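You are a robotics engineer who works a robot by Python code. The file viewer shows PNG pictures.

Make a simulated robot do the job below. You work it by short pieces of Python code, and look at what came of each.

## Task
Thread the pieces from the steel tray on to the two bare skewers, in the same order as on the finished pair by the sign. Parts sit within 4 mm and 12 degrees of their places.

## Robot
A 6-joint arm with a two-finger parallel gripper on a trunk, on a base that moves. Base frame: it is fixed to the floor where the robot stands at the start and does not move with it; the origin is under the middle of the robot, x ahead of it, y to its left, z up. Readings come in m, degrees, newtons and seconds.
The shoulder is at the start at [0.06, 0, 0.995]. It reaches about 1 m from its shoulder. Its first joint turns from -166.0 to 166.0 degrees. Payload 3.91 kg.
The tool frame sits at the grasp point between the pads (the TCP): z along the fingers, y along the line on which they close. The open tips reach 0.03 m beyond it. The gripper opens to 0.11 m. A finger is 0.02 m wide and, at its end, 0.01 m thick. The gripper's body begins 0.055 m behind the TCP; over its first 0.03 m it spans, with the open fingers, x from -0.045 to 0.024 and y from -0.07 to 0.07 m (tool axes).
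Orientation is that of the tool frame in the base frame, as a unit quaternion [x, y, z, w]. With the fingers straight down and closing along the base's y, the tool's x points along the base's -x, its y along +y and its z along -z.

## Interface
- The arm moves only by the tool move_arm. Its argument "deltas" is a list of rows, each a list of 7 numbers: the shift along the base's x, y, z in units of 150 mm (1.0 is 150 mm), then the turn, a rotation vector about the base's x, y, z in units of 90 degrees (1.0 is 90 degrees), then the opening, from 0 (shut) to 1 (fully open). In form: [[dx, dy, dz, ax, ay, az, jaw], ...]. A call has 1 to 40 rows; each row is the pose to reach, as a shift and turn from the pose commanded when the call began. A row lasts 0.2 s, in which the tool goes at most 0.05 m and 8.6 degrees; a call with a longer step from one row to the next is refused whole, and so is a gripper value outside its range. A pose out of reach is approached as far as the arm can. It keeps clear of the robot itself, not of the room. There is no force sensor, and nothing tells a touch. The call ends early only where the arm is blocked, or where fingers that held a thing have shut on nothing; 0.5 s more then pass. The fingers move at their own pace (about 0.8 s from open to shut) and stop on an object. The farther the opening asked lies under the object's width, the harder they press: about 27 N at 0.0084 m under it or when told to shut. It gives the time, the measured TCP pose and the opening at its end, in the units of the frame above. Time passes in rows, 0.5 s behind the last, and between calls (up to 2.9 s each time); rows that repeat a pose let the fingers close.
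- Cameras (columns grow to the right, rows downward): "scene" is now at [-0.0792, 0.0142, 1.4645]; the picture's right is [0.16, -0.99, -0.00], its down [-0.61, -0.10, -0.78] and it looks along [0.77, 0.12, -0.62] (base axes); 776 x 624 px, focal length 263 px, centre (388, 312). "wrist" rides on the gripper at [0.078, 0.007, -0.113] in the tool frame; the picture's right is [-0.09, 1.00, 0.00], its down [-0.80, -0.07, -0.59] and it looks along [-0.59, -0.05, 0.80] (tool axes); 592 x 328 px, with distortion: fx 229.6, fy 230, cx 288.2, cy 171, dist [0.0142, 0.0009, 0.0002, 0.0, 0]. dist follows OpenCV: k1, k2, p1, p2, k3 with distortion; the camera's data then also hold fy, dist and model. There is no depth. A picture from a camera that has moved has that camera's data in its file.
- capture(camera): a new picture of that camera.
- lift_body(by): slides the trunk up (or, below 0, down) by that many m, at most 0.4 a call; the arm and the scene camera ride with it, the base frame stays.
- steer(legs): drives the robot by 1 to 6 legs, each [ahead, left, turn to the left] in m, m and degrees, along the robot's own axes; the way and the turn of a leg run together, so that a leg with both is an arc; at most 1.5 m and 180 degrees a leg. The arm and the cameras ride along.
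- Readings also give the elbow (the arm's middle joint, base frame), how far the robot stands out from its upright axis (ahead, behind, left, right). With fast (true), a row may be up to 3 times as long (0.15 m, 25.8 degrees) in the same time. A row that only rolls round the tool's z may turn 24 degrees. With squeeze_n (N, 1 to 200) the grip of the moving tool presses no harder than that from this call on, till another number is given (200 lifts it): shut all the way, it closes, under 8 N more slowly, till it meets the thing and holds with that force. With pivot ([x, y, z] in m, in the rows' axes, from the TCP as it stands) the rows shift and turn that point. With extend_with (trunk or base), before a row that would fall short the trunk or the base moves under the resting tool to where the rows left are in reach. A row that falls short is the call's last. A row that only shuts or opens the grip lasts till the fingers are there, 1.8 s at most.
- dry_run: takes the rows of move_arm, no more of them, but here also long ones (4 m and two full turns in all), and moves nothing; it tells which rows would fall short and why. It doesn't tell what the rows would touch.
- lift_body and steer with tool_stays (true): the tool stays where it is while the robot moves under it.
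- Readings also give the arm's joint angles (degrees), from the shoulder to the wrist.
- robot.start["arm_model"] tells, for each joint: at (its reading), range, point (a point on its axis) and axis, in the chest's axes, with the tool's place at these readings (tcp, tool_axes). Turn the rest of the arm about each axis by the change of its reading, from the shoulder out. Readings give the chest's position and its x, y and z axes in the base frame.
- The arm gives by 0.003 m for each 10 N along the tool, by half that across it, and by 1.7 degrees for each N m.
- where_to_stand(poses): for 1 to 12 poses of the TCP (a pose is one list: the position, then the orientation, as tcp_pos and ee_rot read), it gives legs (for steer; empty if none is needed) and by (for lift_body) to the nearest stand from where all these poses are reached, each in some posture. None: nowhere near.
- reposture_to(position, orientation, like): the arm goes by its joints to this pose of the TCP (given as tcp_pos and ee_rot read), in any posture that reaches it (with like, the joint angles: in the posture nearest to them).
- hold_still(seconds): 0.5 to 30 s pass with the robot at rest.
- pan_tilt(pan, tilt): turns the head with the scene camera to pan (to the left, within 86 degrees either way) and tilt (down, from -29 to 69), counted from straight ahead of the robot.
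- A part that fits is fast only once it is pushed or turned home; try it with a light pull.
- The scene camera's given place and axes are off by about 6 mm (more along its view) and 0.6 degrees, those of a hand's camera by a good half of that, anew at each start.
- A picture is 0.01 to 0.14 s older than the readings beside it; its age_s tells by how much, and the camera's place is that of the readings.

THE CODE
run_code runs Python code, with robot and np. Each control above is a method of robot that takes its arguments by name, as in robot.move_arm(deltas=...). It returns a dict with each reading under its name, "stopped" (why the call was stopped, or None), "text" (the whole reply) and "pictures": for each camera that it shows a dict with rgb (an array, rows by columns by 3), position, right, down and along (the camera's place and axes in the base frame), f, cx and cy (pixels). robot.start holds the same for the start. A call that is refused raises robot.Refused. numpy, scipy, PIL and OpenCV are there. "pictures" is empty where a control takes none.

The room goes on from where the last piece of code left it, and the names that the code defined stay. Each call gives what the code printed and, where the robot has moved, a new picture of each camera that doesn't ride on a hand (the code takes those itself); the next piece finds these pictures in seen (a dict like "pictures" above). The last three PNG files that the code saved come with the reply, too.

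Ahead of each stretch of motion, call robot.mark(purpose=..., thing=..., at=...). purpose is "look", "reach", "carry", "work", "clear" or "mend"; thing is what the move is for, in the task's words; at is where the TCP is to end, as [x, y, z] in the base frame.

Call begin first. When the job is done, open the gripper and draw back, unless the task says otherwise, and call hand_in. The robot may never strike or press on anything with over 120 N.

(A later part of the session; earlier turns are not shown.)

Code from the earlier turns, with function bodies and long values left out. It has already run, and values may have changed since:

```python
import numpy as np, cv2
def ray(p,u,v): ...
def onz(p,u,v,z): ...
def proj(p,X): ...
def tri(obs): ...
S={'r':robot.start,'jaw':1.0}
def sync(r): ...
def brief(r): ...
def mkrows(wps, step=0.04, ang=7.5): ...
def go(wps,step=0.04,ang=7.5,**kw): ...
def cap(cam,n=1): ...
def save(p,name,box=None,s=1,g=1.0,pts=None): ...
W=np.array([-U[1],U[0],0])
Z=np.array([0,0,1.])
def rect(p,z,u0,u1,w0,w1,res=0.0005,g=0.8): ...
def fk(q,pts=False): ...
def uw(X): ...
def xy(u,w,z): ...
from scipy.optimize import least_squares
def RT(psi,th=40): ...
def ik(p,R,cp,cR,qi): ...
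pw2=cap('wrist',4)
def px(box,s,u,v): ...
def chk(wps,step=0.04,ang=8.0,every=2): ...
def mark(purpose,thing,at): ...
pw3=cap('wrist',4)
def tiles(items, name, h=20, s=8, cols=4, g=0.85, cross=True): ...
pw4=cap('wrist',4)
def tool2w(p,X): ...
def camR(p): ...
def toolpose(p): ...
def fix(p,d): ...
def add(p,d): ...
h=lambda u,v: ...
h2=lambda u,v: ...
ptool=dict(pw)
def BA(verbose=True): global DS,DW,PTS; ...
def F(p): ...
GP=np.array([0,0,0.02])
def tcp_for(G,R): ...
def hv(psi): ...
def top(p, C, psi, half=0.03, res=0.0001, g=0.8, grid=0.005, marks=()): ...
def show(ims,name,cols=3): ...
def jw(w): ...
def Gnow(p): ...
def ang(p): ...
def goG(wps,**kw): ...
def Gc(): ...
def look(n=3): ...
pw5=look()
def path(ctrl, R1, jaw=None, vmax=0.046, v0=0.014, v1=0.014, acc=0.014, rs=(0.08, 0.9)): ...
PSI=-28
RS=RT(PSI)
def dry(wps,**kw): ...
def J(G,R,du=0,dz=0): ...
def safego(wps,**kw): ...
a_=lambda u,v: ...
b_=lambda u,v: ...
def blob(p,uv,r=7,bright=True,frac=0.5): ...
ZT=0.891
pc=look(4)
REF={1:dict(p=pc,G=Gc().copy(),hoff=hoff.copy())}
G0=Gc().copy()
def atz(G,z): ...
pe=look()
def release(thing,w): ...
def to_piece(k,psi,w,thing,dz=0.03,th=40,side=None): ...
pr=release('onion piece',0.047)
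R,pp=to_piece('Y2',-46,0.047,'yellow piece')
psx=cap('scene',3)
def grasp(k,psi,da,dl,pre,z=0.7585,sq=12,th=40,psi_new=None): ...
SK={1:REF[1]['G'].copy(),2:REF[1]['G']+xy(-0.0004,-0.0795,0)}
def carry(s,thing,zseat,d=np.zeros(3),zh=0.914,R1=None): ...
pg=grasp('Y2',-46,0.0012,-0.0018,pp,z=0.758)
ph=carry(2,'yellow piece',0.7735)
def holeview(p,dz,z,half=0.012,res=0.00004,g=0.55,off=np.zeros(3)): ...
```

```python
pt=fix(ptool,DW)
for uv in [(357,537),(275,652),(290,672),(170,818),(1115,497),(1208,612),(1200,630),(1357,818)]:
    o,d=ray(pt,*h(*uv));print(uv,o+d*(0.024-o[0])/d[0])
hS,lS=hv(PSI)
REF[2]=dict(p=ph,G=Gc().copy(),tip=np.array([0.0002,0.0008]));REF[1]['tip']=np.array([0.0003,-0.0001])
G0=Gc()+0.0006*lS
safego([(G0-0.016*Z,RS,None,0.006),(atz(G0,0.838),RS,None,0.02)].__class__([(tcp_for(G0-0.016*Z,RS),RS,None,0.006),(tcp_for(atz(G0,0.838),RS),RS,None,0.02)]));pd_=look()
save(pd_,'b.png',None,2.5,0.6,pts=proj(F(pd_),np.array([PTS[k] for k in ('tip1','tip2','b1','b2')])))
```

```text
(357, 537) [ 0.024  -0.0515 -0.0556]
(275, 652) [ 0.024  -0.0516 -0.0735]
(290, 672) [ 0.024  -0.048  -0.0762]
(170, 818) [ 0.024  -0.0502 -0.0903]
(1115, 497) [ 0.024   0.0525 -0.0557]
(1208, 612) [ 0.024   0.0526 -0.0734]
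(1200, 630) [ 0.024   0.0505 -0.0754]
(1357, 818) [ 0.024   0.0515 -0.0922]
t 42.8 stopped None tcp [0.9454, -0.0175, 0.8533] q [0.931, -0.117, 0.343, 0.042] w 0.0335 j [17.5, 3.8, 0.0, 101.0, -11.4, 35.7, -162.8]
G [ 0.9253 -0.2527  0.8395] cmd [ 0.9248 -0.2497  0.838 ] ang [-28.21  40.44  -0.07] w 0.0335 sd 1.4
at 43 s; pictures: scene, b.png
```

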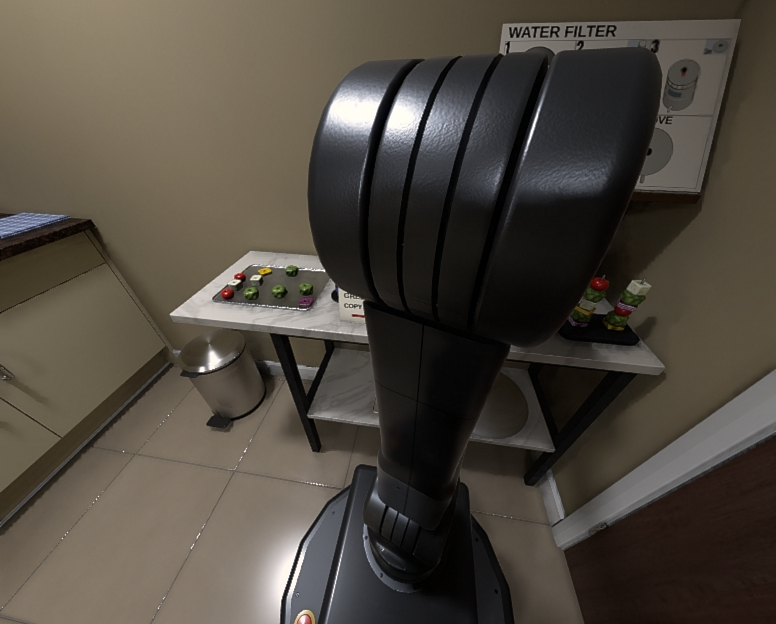

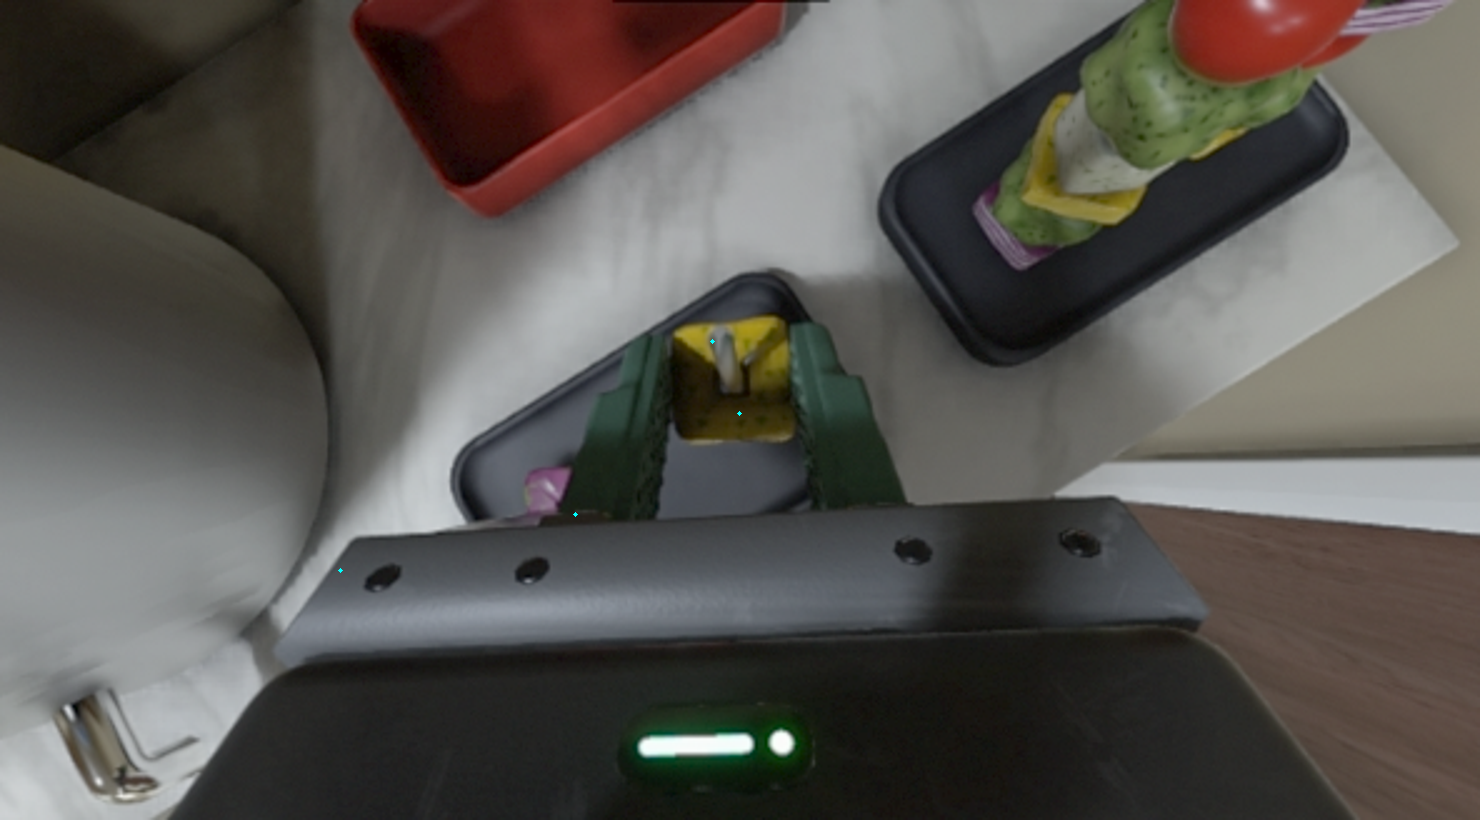

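```python
def boxd(P,lo,hi): return np.linalg.norm(np.maximum(0,np.maximum(np.array(lo)-P,P-np.array(hi))),axis=1)
def col(u,w,z0,z1,r): return np.array([np.r_[xy(u,w,z),r] for z in np.arange(z1,z0,-0.005)])
TOPS={1:0.77,2:0.757}
def obstacles():
    O={'s1':col(.925,-.171,.75,.889,.002),'s2':col(.9246,-.2504,.75,.889,.002),'f1':col(.927,-.39,.75,.875,.024),'tamper':col(.965,.205,.74,.855,.02),
       'filter':np.vstack([col(1.088+.11*np.cos(a),.01+.11*np.sin(a),.74,1.02,.002) for a in np.linspace(1.2,5,40)]),
       'sign':np.vstack([col(.885,w,.80,.823,.002) for w in np.arange(.035,.195,.005)])}
    for s,w in ((1,-.171),(2,-.2504)):
        if TOPS[s]>0.76: O['stack%d'%s]=np.vstack([col(.925+.02*np.cos(a),w+.02*np.sin(a),.755,TOPS[s],.001) for a in np.linspace(0,6.28,16)])
    return O
def clear(wps,w,held=False):
    O=obstacles();res={};pa_=S['p']
    for i,x in enumerate(wps):
        for t in (0.25,0.5,0.75,1):
            p=pa_+(x[0]-pa_)*t
            for k,o in O.items():
                P=x[1].inv().apply(o[:,:3]-p);P[:,1]=abs(P[:,1])
                d=np.min([boxd(P,[-.01,w/2,-.005],[.01,w/2+.011,.03]),boxd(P,[-.013,w/2,-.055],[.013,w/2+.018,0]),boxd(P,[-.045,0,-.13],[.024,.054,-.055]),boxd(P,[.05,0,-.15],[.11,.03,-.1])],0)
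                if held: d=np.minimum(d,boxd(o[:,:3]-p-x[1].apply(GP),[-.022,-.022,-.018],[.022,.022,.012]))
                d=(d-o[:,3]).min()
                if d<res.get(k,(9,))[0]: res[k]=(round(float(d),3),i)
        pa_=x[0]
    print('clear',res);return res
def to_piece(k,psi,w,thing,dz=0.03,th=40,zo=0.89,over=None):
    R=RT(psi,th);C=atz(PTS[k],0.759);G=Gc();h_,l_=hv(PSI)
    ctrl=[G-0.03*h_+0.04*Z]
    if G@W<-0.21: ctrl=([G-0.02*h_+0.04*Z] if G[2]<0.87 else [])+[atz(G-0.02*h_,0.935),xy(0.92,-0.16,0.93)]
    elif G[2]<0.85: ctrl=[G-0.02*h_+0.04*Z,atz(G-0.02*h_,0.92)]
    else: ctrl=[atz(G-0.015*h_,0.94)]
    ctrl+=[xy(0.92,-0.05,0.915),xy(0.895,0.25,0.915),atz(C,zo) if over is None else over,C+dz*Z]
    wp=path(ctrl,R,jw(w),rs=(0.35,0.92))
    c=clear(wp,S['r']['grip_width']);own='stack2' if G@W<-0.21 else 'stack1'
    assert min(v[0] for k_,v in c.items() if k_!=own)>=0.008
    mark('reach',thing,tcp_for(C,R));safego(wp);return R,look()
def slide(G0,z,first=True):
    wps=[(G0-0.016*Z,RS,None,0.006)] if first else []
    if Gc()[2]-(0.016 if first else 0)>z+0.012: wps+=[(atz(G0,z+0.01),RS,None,0.028)]
    goG(wps+[(atz(G0,z),RS,None,0.006)]);return look()
pe=slide(G0,0.7733,False)
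pr=release('yellow piece',0.047);TOPS[2]=0.767
show([top(p,atz(Gnow(p),0.767),PSI,half=0.03,g=0.6) for p in (pe,pr)],'c.png')
R,pp=to_piece('G2',-32,0.054,'green piece',dz=0.036)
psx=cap('scene',3);save(psx,'b.png',(455,255,675,385),5,0.7)
show([top(pp,PTS['G2'],-32,half=0.04)],'a.png')
```

```text
t 43.8 stopped None tcp [0.9443, -0.0174, 0.7896] q [0.931, -0.116, 0.342, 0.041] w 0.0335 j [17.8, 8.2, 0.0, 108.9, -16.1, 23.7, -157.4]
G [ 0.9251 -0.2523  0.7757] cmd [ 0.9248 -0.2497  0.7733] ang [-28.22  40.43   0.04] w 0.0335 sd 2.4
t 44.7 stopped None tcp [0.9454, -0.0164, 0.7872] q [0.932, -0.118, 0.341, 0.039] w 0.0478 j [17.9, 8.3, 0.0, 108.6, -14.9, 24.0, -158.5]
G [ 0.9252 -0.2515  0.7742] cmd [ 0.9248 -0.2497  0.7733] ang [-28.08  40.07  -0.59] w 0.0478 sd 2.6
clear {'s1': (0.014, 1), 's2': (0.021, 3), 'f1': (0.08, 0), 'tamper': (0.043, 13), 'filter': (0.031, 9), 'sign': (0.073, 14), 'stack1': (0.016, 0), 'stack2': (0.002, 0)}
t 49.8 stopped None tcp [0.8429, 0.547, 0.8092] q [0.928, -0.146, 0.34, 0.051] w 0.0538 j [-57.8, 32.7, 0.0, 76.9, -42.1, 74.6, -77.3]
G [0.9625 0.3201 0.7958] cmd [0.9612 0.3212 0.795 ] ang [-31.92  40.29  -0.25] w 0.0538 sd 0.6
at 50 s; pictures: scene, c.png, b.png, a.png
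```

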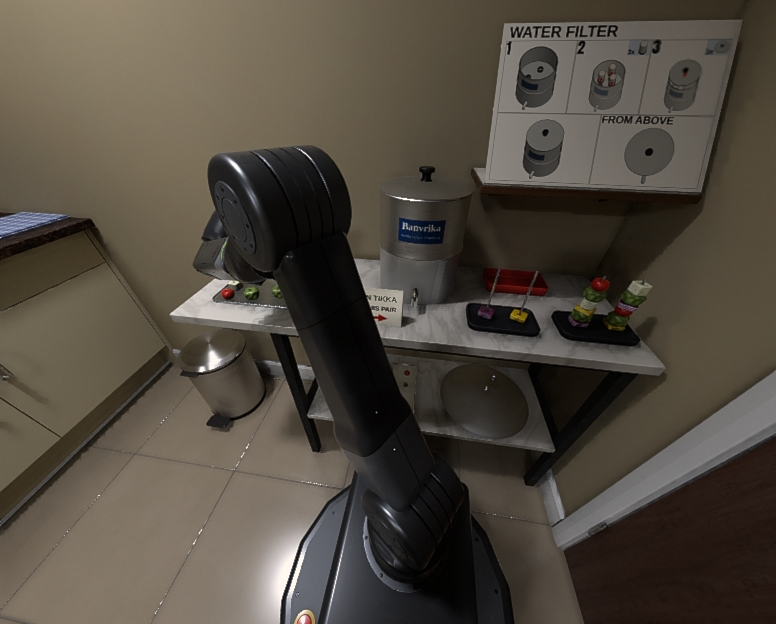

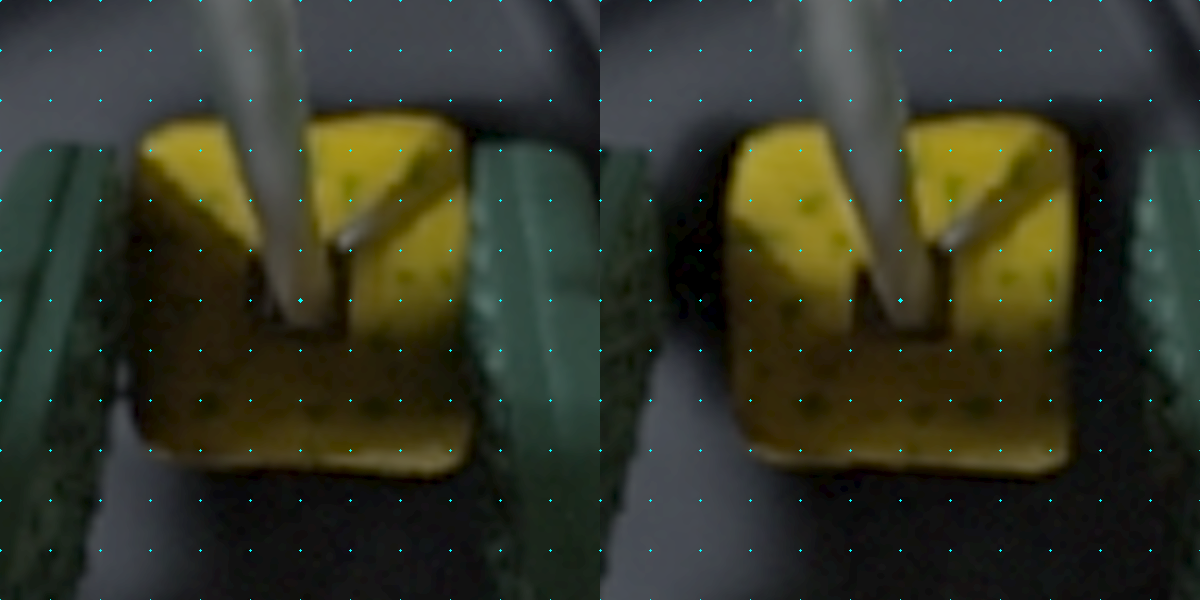

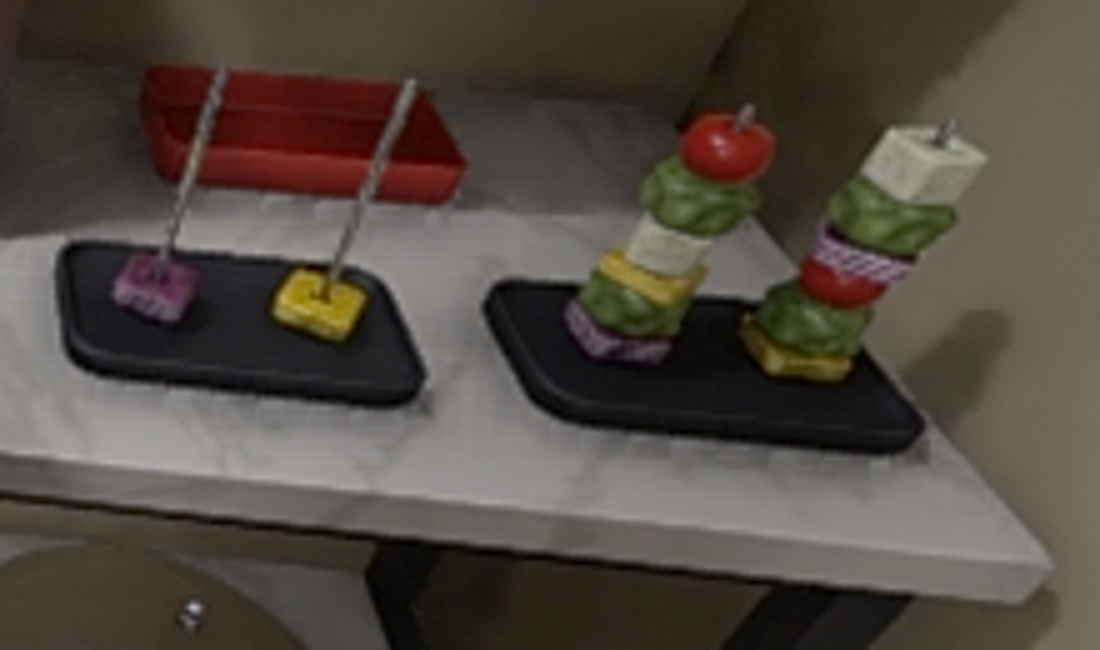

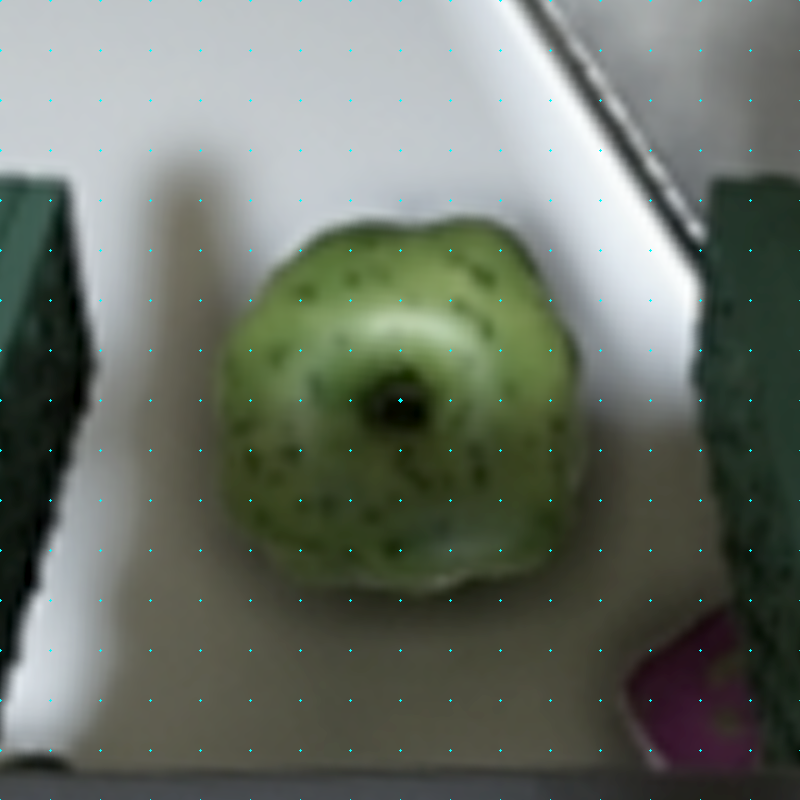

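```python
Cr=xy(1.0,0.285,0.748)
show([top(p,Cr,0,half=0.025,res=0.0001) for p in (pw2,pw3,pw4,pw5,pp,pg)],'a.png')
print([uw(F(p)['position']) for p in (pw2,pw3,pw4,pw5,pp,pg)])
```

```text
[array([0.7929, 0.2613, 1.132 ]), array([0.9597, 0.4422, 1.1563]), array([0.9598, 0.4423, 0.9985]), array([0.9738, 0.429 , 0.9382]), array([0.9384, 0.327 , 0.9485]), array([1.0044, 0.3373, 0.9123])]
at 50 s; pictures: a.png
```

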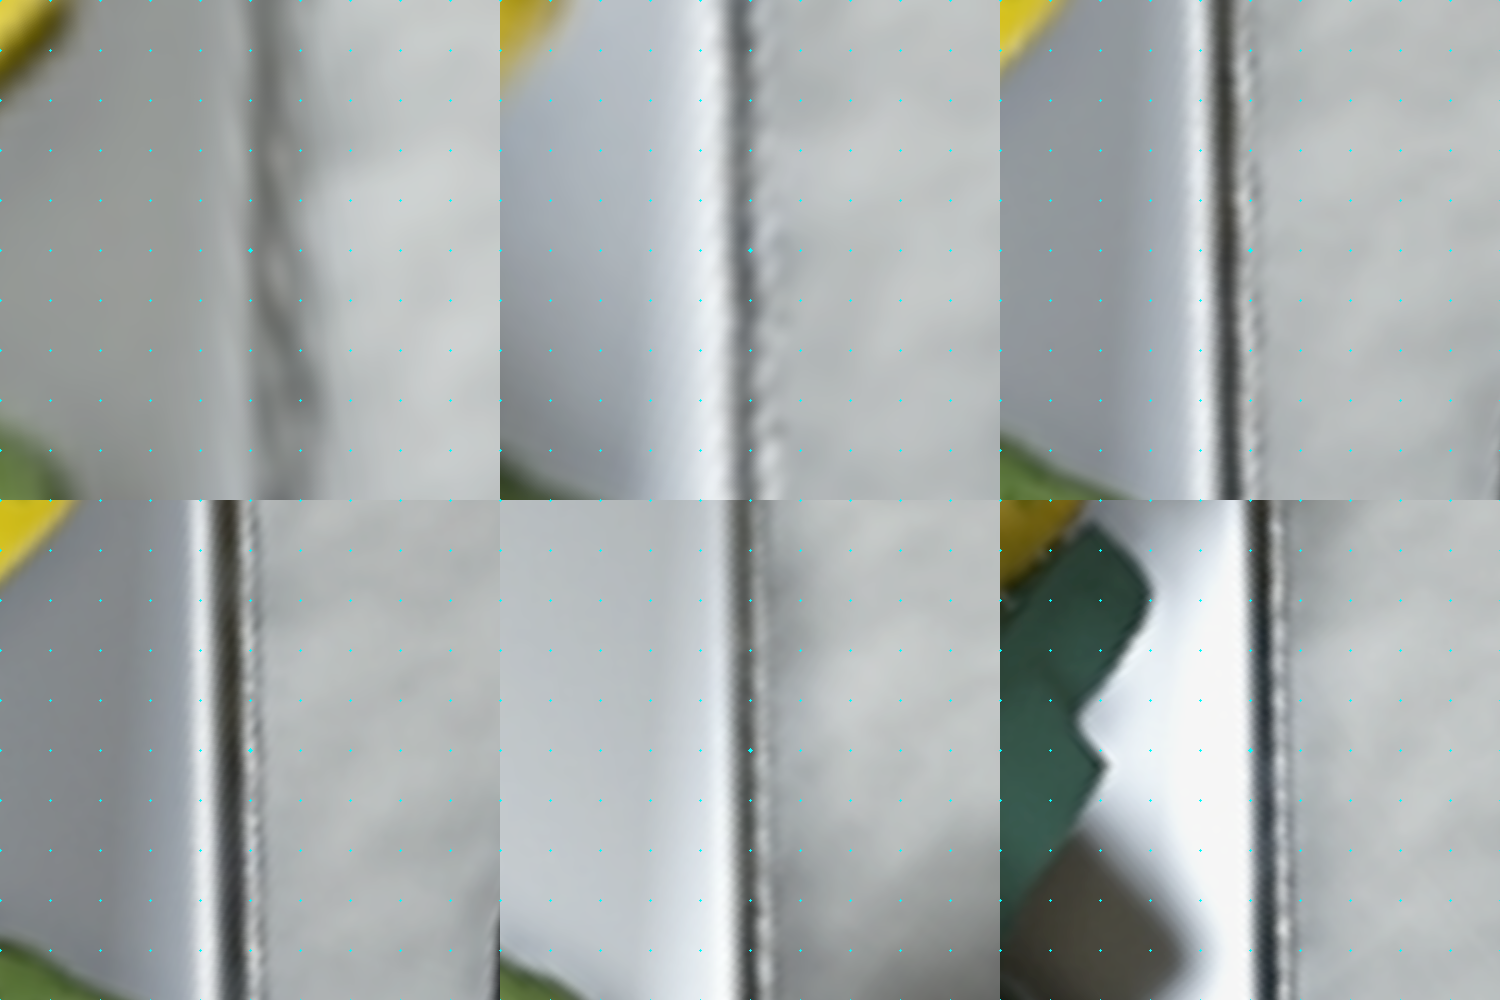

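```python
pg=grasp('G2',-32,0.0,0.0002,pp,z=0.7605)
show([top(pg,atz(Gnow(pg),Gnow(pg)[2]+0.005),-32,half=0.03,g=0.7),holeview(pg,0.005,None)],'a.png')
save(pg,'b.png',None,2.5,0.8)
```

```text
t 52.2 stopped None tcp [0.8405, 0.5465, 0.7763] q [0.928, -0.148, 0.339, 0.054] w 0.0354 j [-57.9, 34.5, 0.0, 80.0, -42.9, 71.1, -73.8]
G [0.9606 0.3202 0.7611] cmd [0.9601 0.3225 0.7605] ang [-31.98  40.21   0.02] w 0.0354 sd 3.0
at 52 s; pictures: scene, a.png, b.png
```

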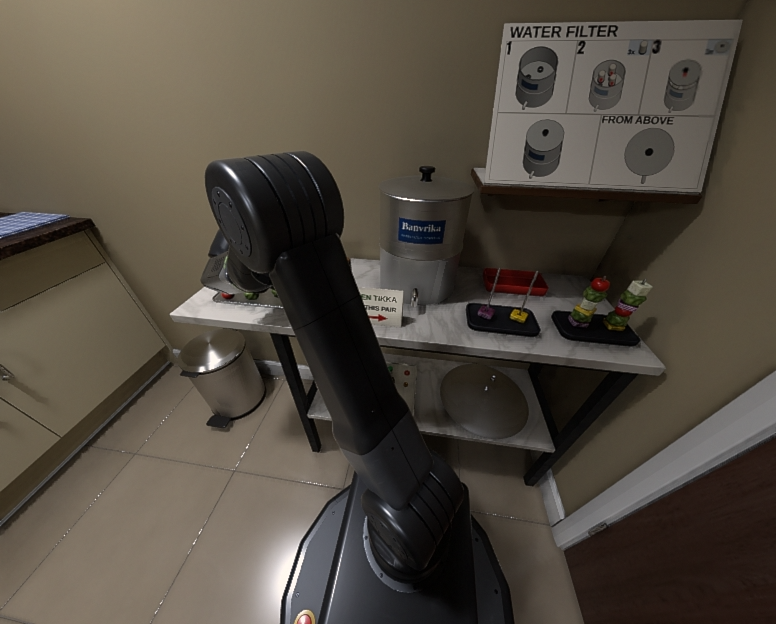

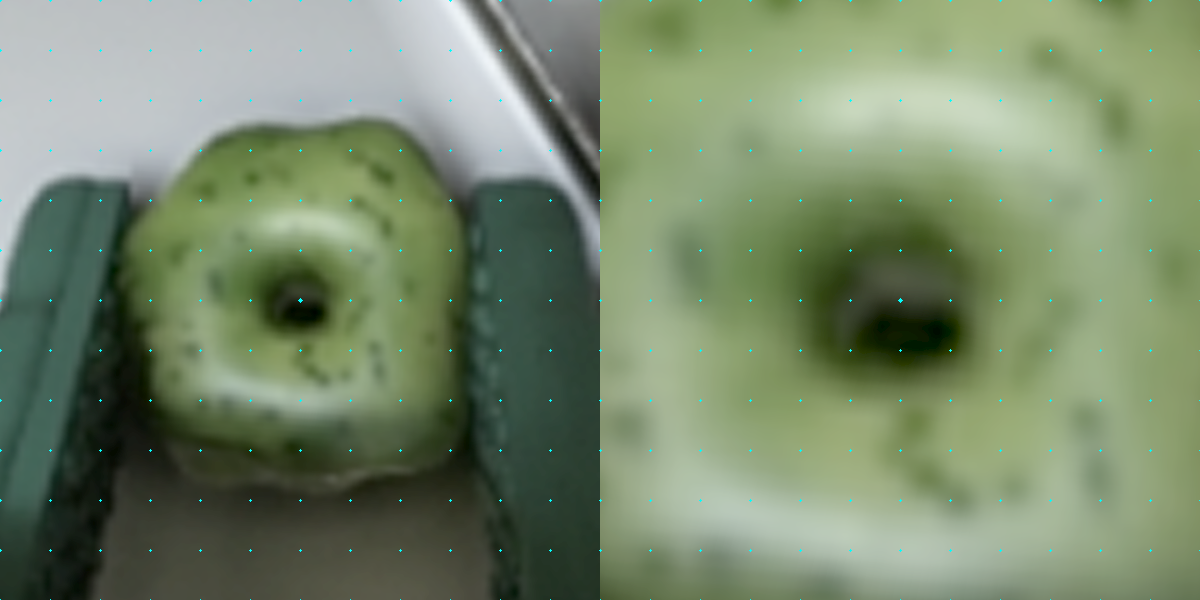

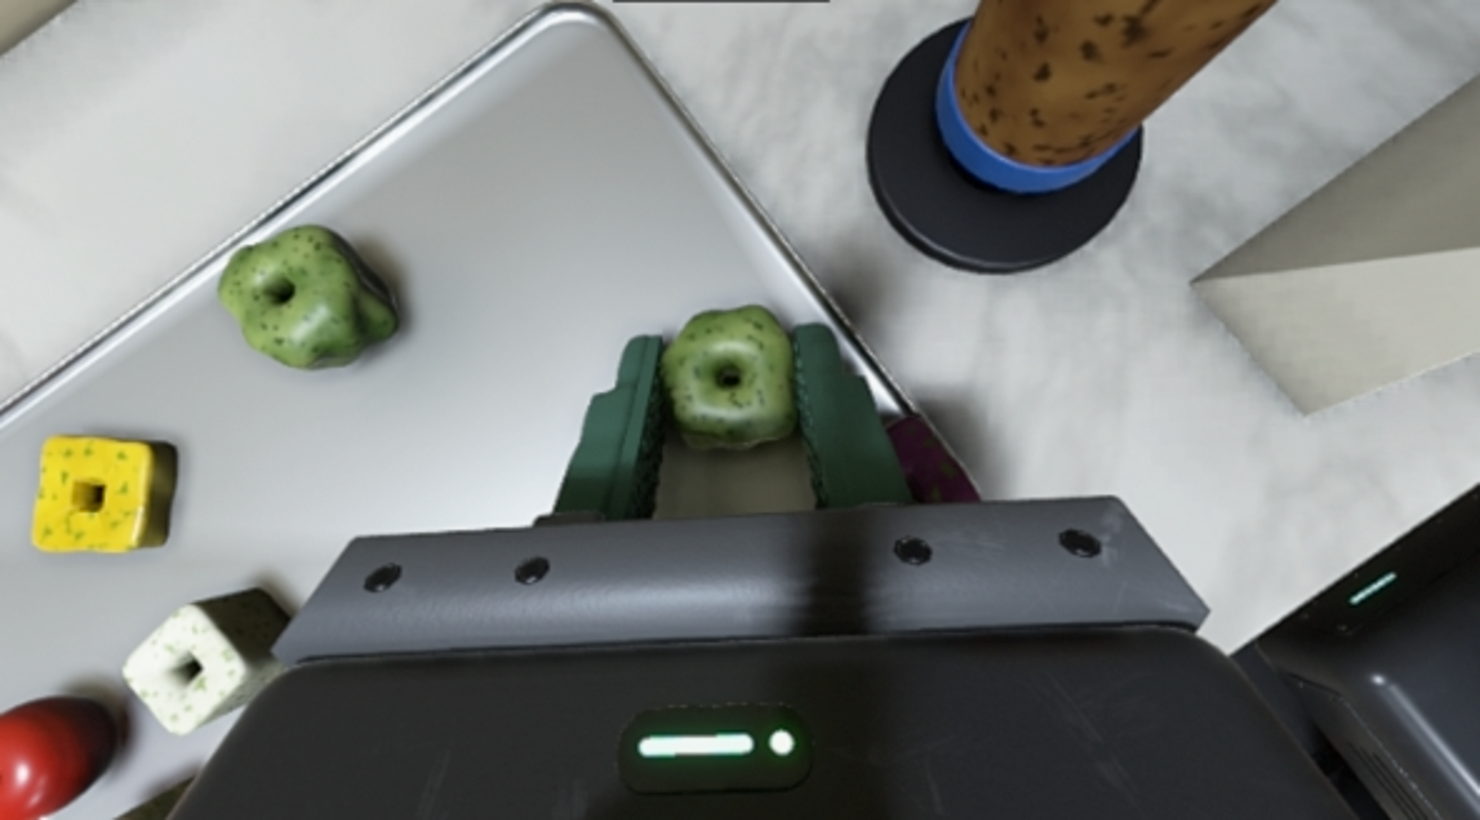

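```python
p2=REF[2]['p']
LM=[onz(F(p2),*h(u,v),z) for u,v,z in [(1100,155,.882),(1255,75,.872),(862,268,.752),(945,380,.75),(548,258,.765),(455,128,.765),(772,100,.765),(1275,298,.738),(1190,220,.752),(975,270,.80)]]
def gray(p): 
    a=np.log(p['rgb'].astype(np.float32).mean(2)+12);return cv2.GaussianBlur(a,(0,0),0.7)-cv2.GaussianBlur(a,(0,0),4)
def match(A,B,uv,r=9,s=7,guess=(0,0)):
    u,v=int(round(uv[0])),int(round(uv[1]));gu,gv=int(round(guess[0])),int(round(guess[1]))
    if min(u,v,u+gu,v+gv)<r+s or max(u,u+gu)>591-r-s: return None
    up=lambda a:cv2.resize(a,None,fx=6,fy=6,interpolation=cv2.INTER_CUBIC)
    m=cv2.matchTemplate(up(B[v+gv-r-s:v+gv+r+s+1,u+gu-r-s:u+gu+r+s+1]),up(A[v-r:v+r+1,u-r:u+r+1]),cv2.TM_CCOEFF_NORMED)
    _,mx,_,loc=cv2.minMaxLoc(m);return np.array(loc)/6-s+[gu,gv],mx
OWN={2:[onz(F(p2),*h(532,468),.752)],1:[onz(F(pc),*px((230,40),6,750,352),.752),onz(F(pc),*px((230,40),6,955,650),.752)]}
def tipinhand(p,s):
    ref=REF[s]['p'];Fr=F(ref);A,B=gray(ref),gray(p);X=[];UV=[]
    for L in LM:
        uv=proj(Fr,L)[0];m=match(A,B,uv,guess=proj(F(p),L)[0]-uv)
        if m and m[1]>0.8: X.append(L);UV.append(uv+m[0])
    X=np.array(X);UV=np.array(UV)
    f=lambda e:np.r_[(proj(fix(p,DW+e),X)-UV).ravel()/0.2,e[:3]/0.002,e[3:]/0.003]
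    sol=least_squares(f,np.zeros(6),loss='soft_l1',x_scale=0.001);q=fix(p,DW+sol.x)
    T=atz(Gnow(ref)+REF[s]['tip'][0]*hS+REF[s]['tip'][1]*lS,ZT)
    Tc=camR(q).T@(T-q['position']);Tw=F(p)['position']+camR(F(p))@Tc-Gnow(p)
    own=[]
    for L in OWN[s]:
        uv=proj(Fr,L)[0];m=match(A,B,uv,r=7,guess=proj(q,L)[0]-uv);own.append((np.round(uv+m[0]-proj(q,L)[0],1),round(m[1],2)))
    out=np.array([Tw@hS,Tw@lS,Tw[2]])
    print('n',len(X),'rms',np.round(np.sqrt(np.mean((sol.fun[:-6]*0.2)**2)),2),'tip in hand mm',np.round(out*1000,1),'holder shift px',own);return out
SK[2]=REF[2]['G']+0.0002*hS+0.0007*lS
SK[1]=REF[1]['G']+0.0003*hS
ph=carry(2,'green piece',0.787,zh=0.916)
t=tipinhand(ph,2)
show([holeview(pg,0.005,None),holeview(ph,0.005,None)],'a.png')
save(ph,'b.png',None,2,0.6)
```

```text
t 56.9 stopped None tcp [0.9454, -0.0169, 0.931] q [0.932, -0.115, 0.341, 0.041] w 0.0354 j [17.6, 1.3, 0.0, 89.9, -8.4, 49.2, -166.7]
G [ 0.9265 -0.2529  0.9176] cmd [ 0.925  -0.2497  0.916 ] ang [-27.99  40.22  -0.05] w 0.0354 sd 1.8
n 10 rms 0.11 tip in hand mm [ -0.3  -0.5 -25.9] holder shift px [(array([-0.3,  0.2]), 0.99)]
at 57 s; pictures: scene, a.png, b.png
```

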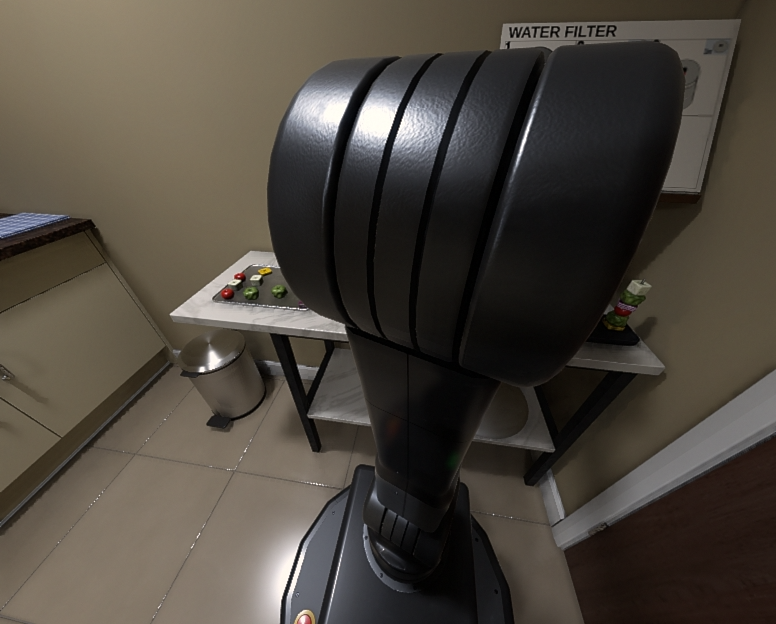

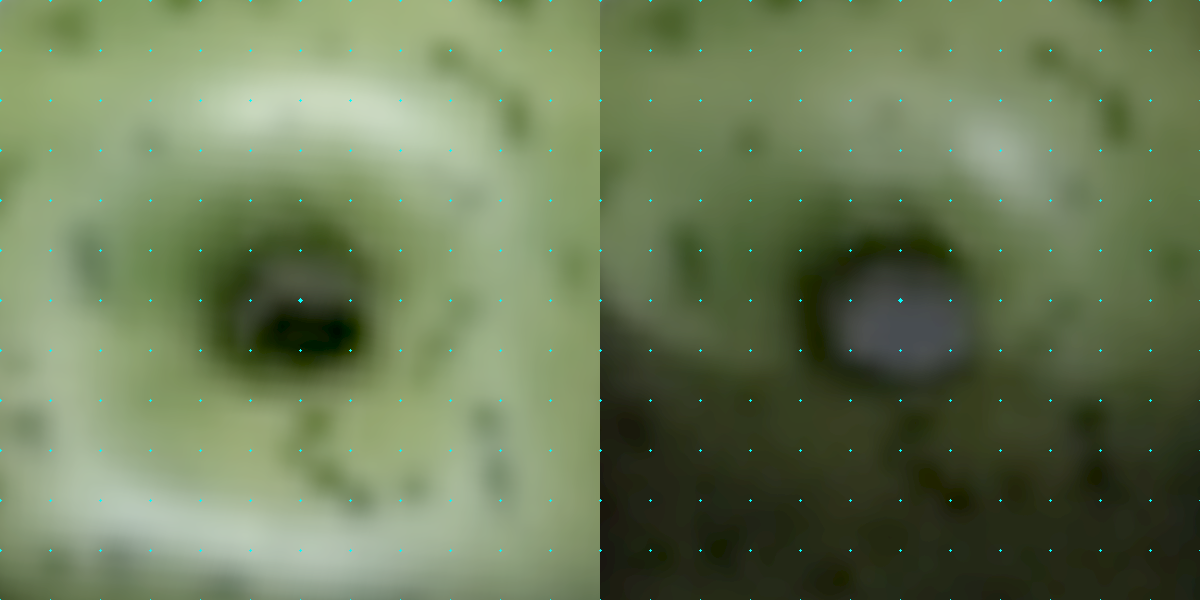

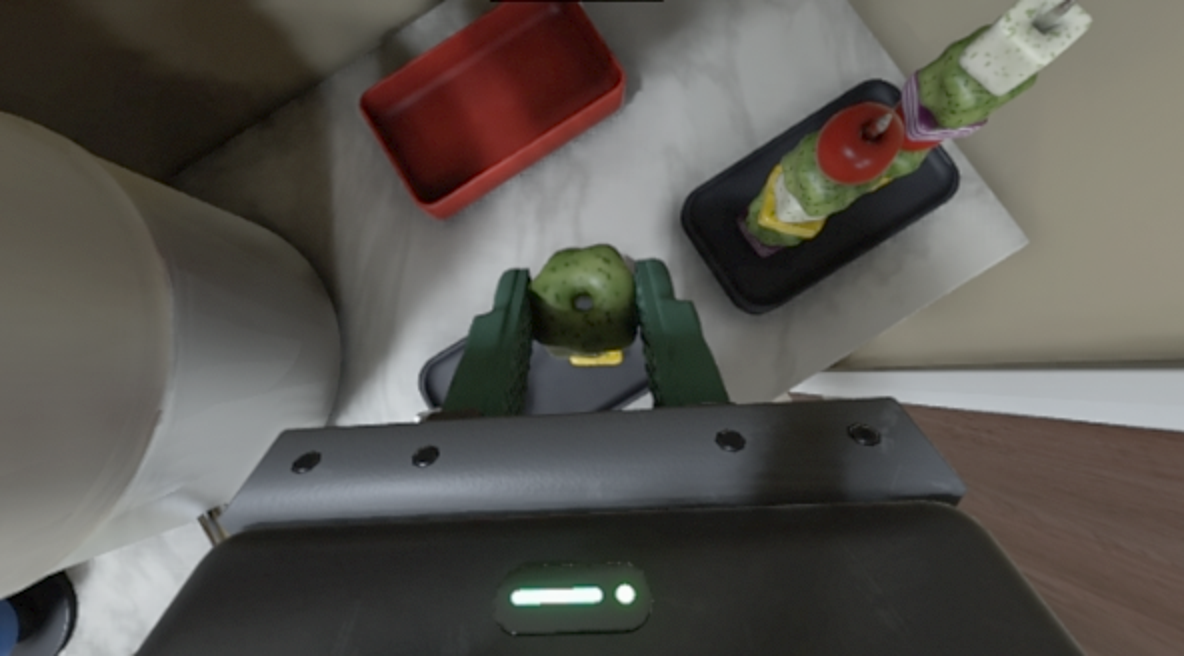

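```python
def start(da,dl,zend=0.876):
    G0=Gc()+(da*hS+dl*lS)/1000
    goG([(G0-0.002*Z,S['R'],None),(G0-0.018*Z,S['R'],None,0.0055),(atz(G0,zend),S['R'],None,0.012)]);return G0,look()
G0,pd_=start(-1.1,-0.8)
show([holeview(p,0.005,None,half=0.03,res=0.0001) for p in (ph,pd_)],'a.png')
```

```text
t 58.5 stopped None tcp [0.9444, -0.0182, 0.8909] q [0.932, -0.114, 0.342, 0.04] w 0.0354 j [17.8, 2.2, 0.0, 95.8, -9.3, 42.4, -165.5]
G [ 0.9251 -0.2531  0.877 ] cmd [ 0.9237 -0.2499  0.876 ] ang [-27.96  40.38  -0.16] w 0.0354 sd 4.2
at 58 s; pictures: scene, a.png
```

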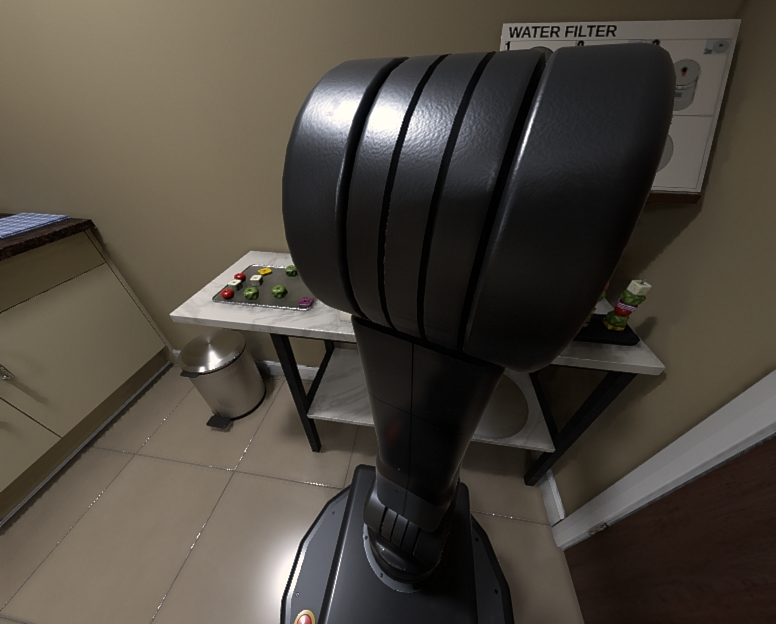

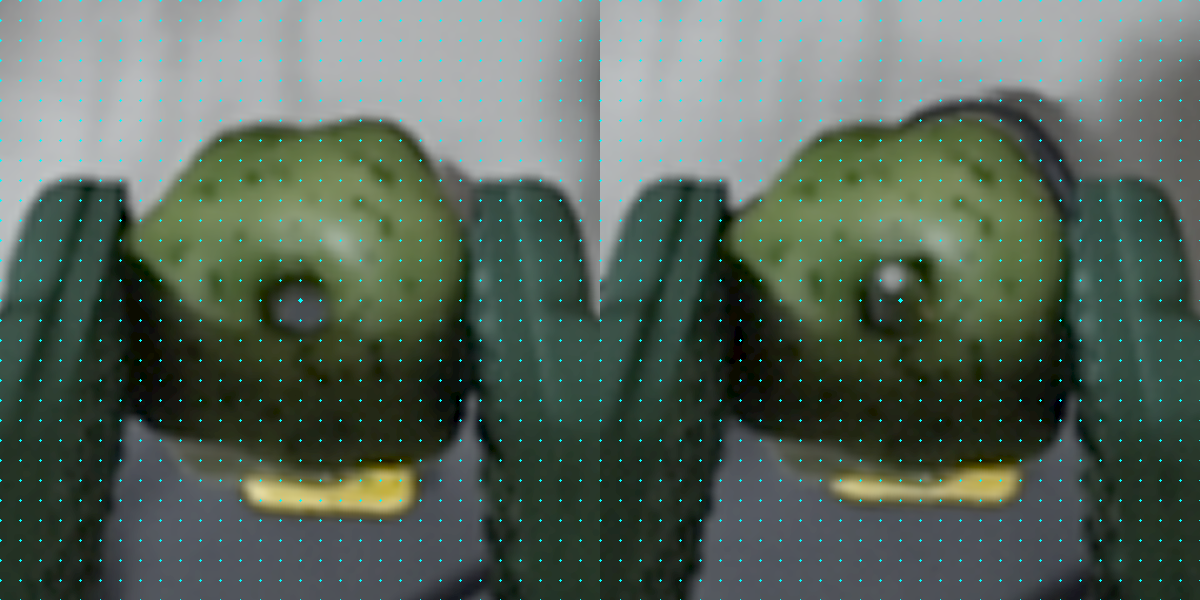

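```python
def finish(s,z,thing,w,topz):
    global pe,pr
    pe=slide(G0,z,False);pr=release(thing,w);TOPS[s]=topz
    show([top(p,atz(Gnow(p),topz),PSI,half=0.03,g=0.6,res=0.00012) for p in (pe,pr)],'c.png')
def nextp(k,psi,w,thing,dz=0.036,**kw):
    global R,pp,psx
    R,pp=to_piece(k,psi,w,thing,dz=dz,**kw)
    psx=cap('scene',3);save(psx,'b.png',(455,255,675,365),5,0.7)
    show([top(pp,PTS[k],psi,half=0.04)],'a.png')
finish(2,0.789,'green piece',0.052,0.794)
nextp('T2',-5,0.048,'tomato')
```

```text
t 59.7 stopped None tcp [0.9444, -0.0171, 0.8044] q [0.932, -0.114, 0.341, 0.04] w 0.0354 j [17.8, 7.0, 0.0, 107.0, -13.9, 26.9, -160.0]
G [ 0.924  -0.252   0.7896] cmd [ 0.9237 -0.2499  0.789 ] ang [-27.96  40.2   -0.04] w 0.0354 sd 2.3
t 60.5 stopped None tcp [0.9427, -0.0182, 0.8036] q [0.932, -0.114, 0.341, 0.04] w 0.0532 j [18.0, 7.0, 0.0, 107.0, -13.7, 26.9, -160.3]
G [ 0.9235 -0.251   0.7894] cmd [ 0.9237 -0.2499  0.789 ] ang [-28.08  40.23  -0.04] w 0.0532 sd 3.1
clear {'s1': (0.014, 0), 's2': (0.024, 3), 'f1': (0.077, 0), 'tamper': (0.048, 13), 'filter': (0.03, 8), 'sign': (0.074, 14), 'stack1': (0.026, 0), 'stack2': (0.006, 0)}
t 66.4 stopped None tcp [0.7344, 0.7253, 0.8099] q [0.936, 0.072, 0.343, -0.028] w 0.0505 j [-71.4, 43.3, 0.0, 59.2, -41.4, 71.5, -92.2]
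G [0.9022 0.525  0.7952] cmd [0.902  0.5264 0.795 ] ang [-5.2  40.31  0.03] w 0.0505 sd 1.5
at 66 s; pictures: scene, c.png, b.png, a.png
```

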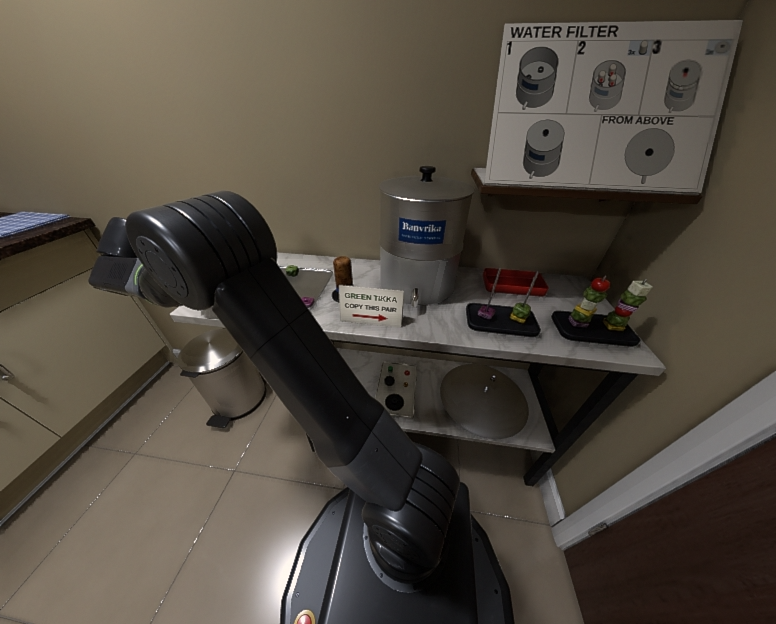

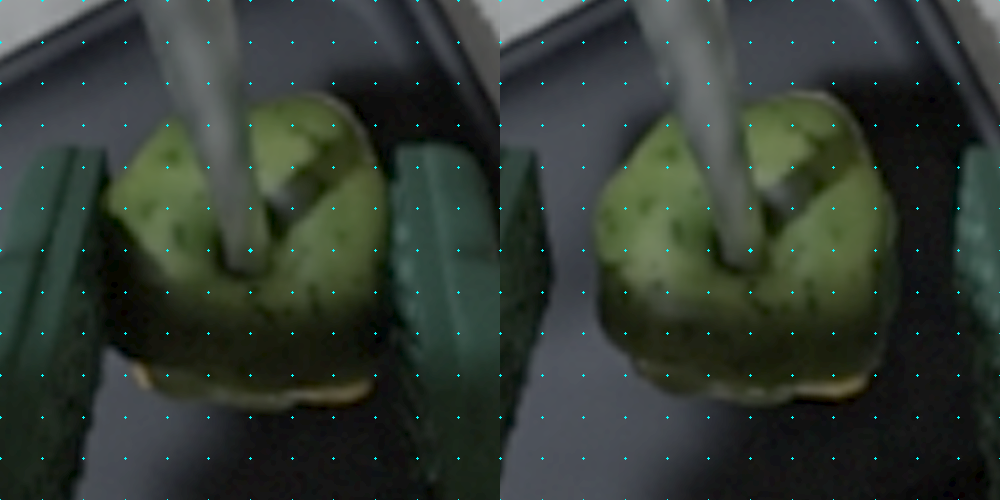

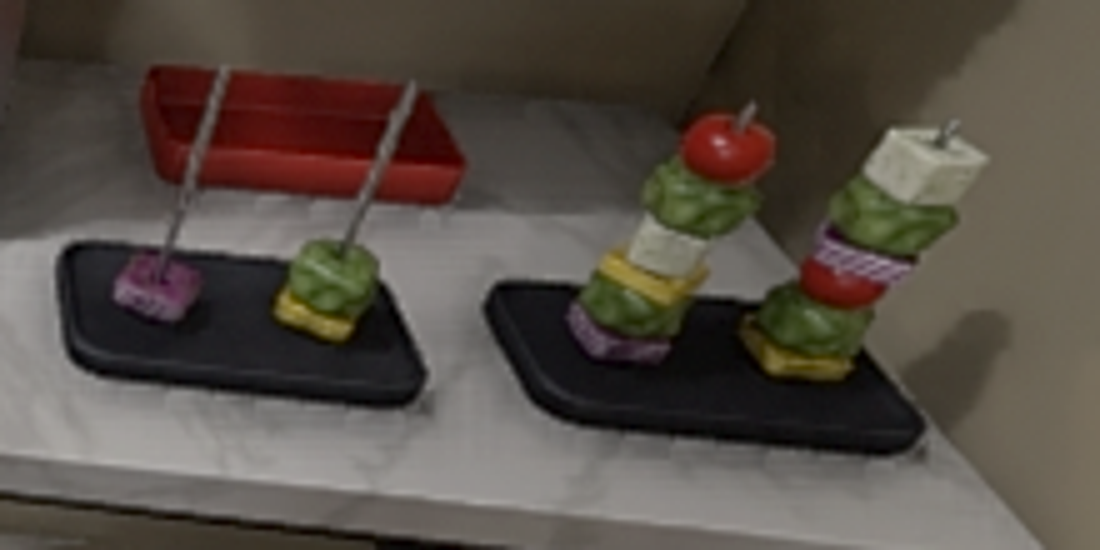

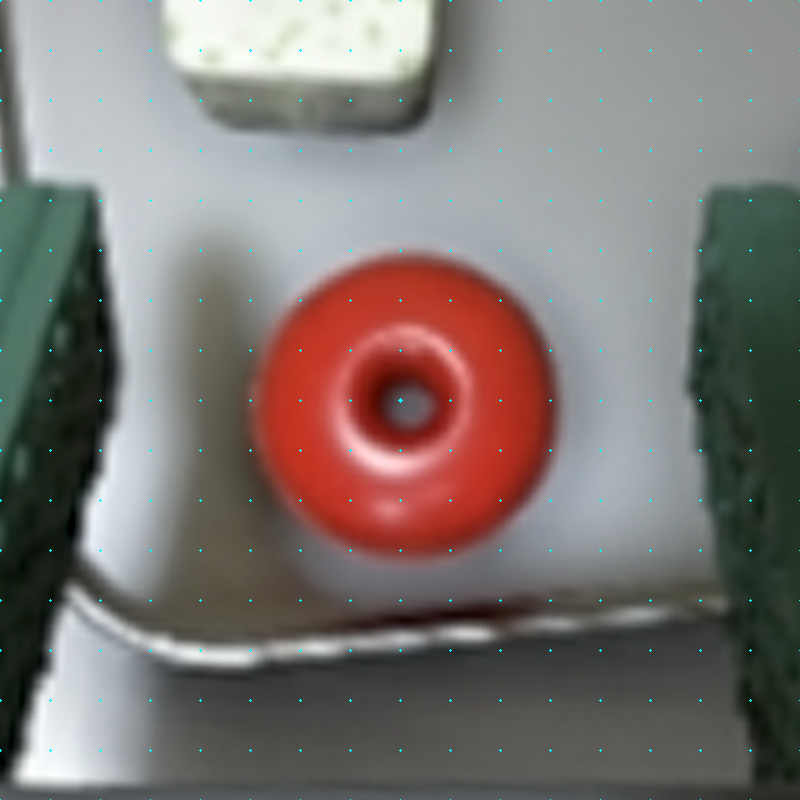

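```python
ppT2=pp
pg=grasp('T2',-5,0.0002,-0.0003,pp,z=0.7588)
show([top(pg,atz(Gnow(pg),Gnow(pg)[2]-0.006),-5,half=0.03,g=0.7),holeview(pg,-0.006,None)],'a.png')
```

```text
t 69.4 stopped None tcp [0.7344, 0.7268, 0.7753] q [0.937, 0.074, 0.342, -0.027] w 0.0295 j [-71.3, 44.9, 0.0, 62.4, -42.4, 67.9, -88.9]
G [0.9021 0.5255 0.7604] cmd [0.9019 0.5275 0.7588] ang [-5.2  40.13 -0.04] w 0.0295 sd 2.8
at 69 s; pictures: scene, a.png
```

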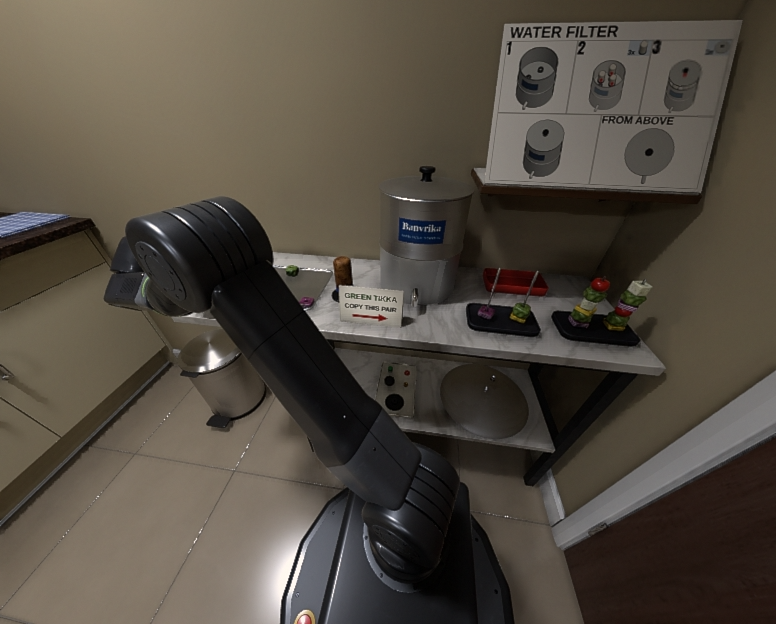

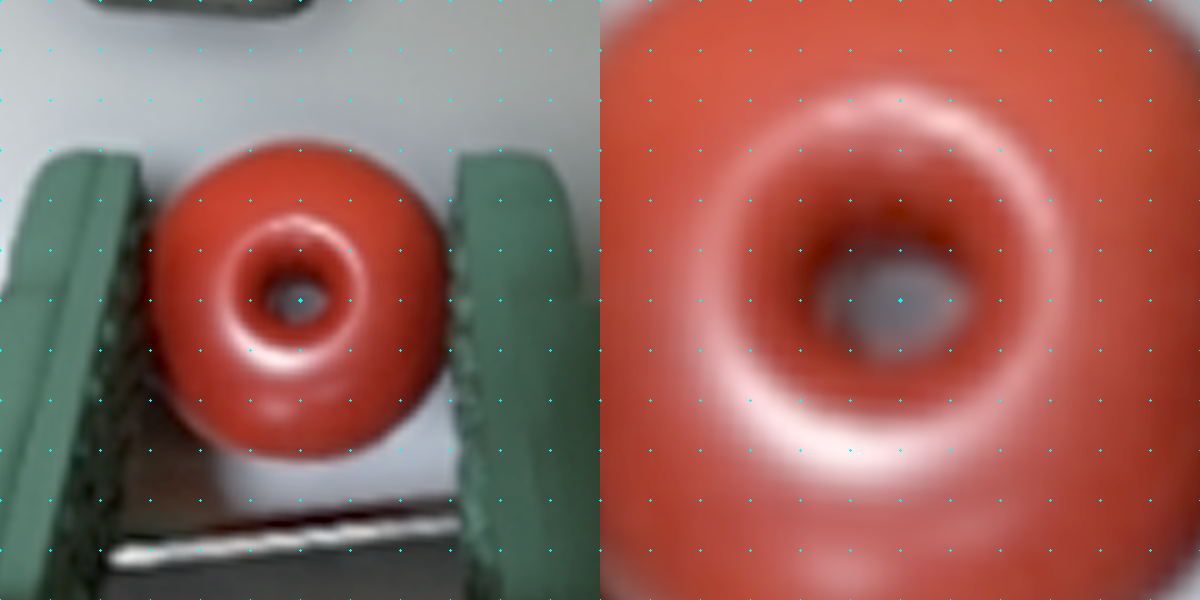

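```python
SK[2]=SK[2]-0.0002*hS-0.0003*lS
pgT2=pg
ph=carry(2,'tomato',0.812,zh=0.915)
t=tipinhand(ph,2)
show([top(ph,atz(Gnow(ph),Gnow(ph)[2]-0.006),PSI,half=0.03,g=0.6),holeview(ph,-0.006,None)],'a.png')
```

```text
t 74.9 stopped None tcp [0.9442, -0.0166, 0.9308] q [0.932, -0.117, 0.34, 0.039] w 0.0295 j [17.6, 1.2, 0.0, 90.0, -8.2, 49.6, -166.7]
G [ 0.9236 -0.2511  0.9158] cmd [ 0.9247 -0.2499  0.915 ] ang [-28.15  39.92  -0.34] w 0.0295 sd 2.2
n 10 rms 0.09 tip in hand mm [  1.4  -0.5 -25. ] holder shift px [(array([-0.1,  0.1]), 1.0)]
at 75 s; pictures: scene, a.png
```

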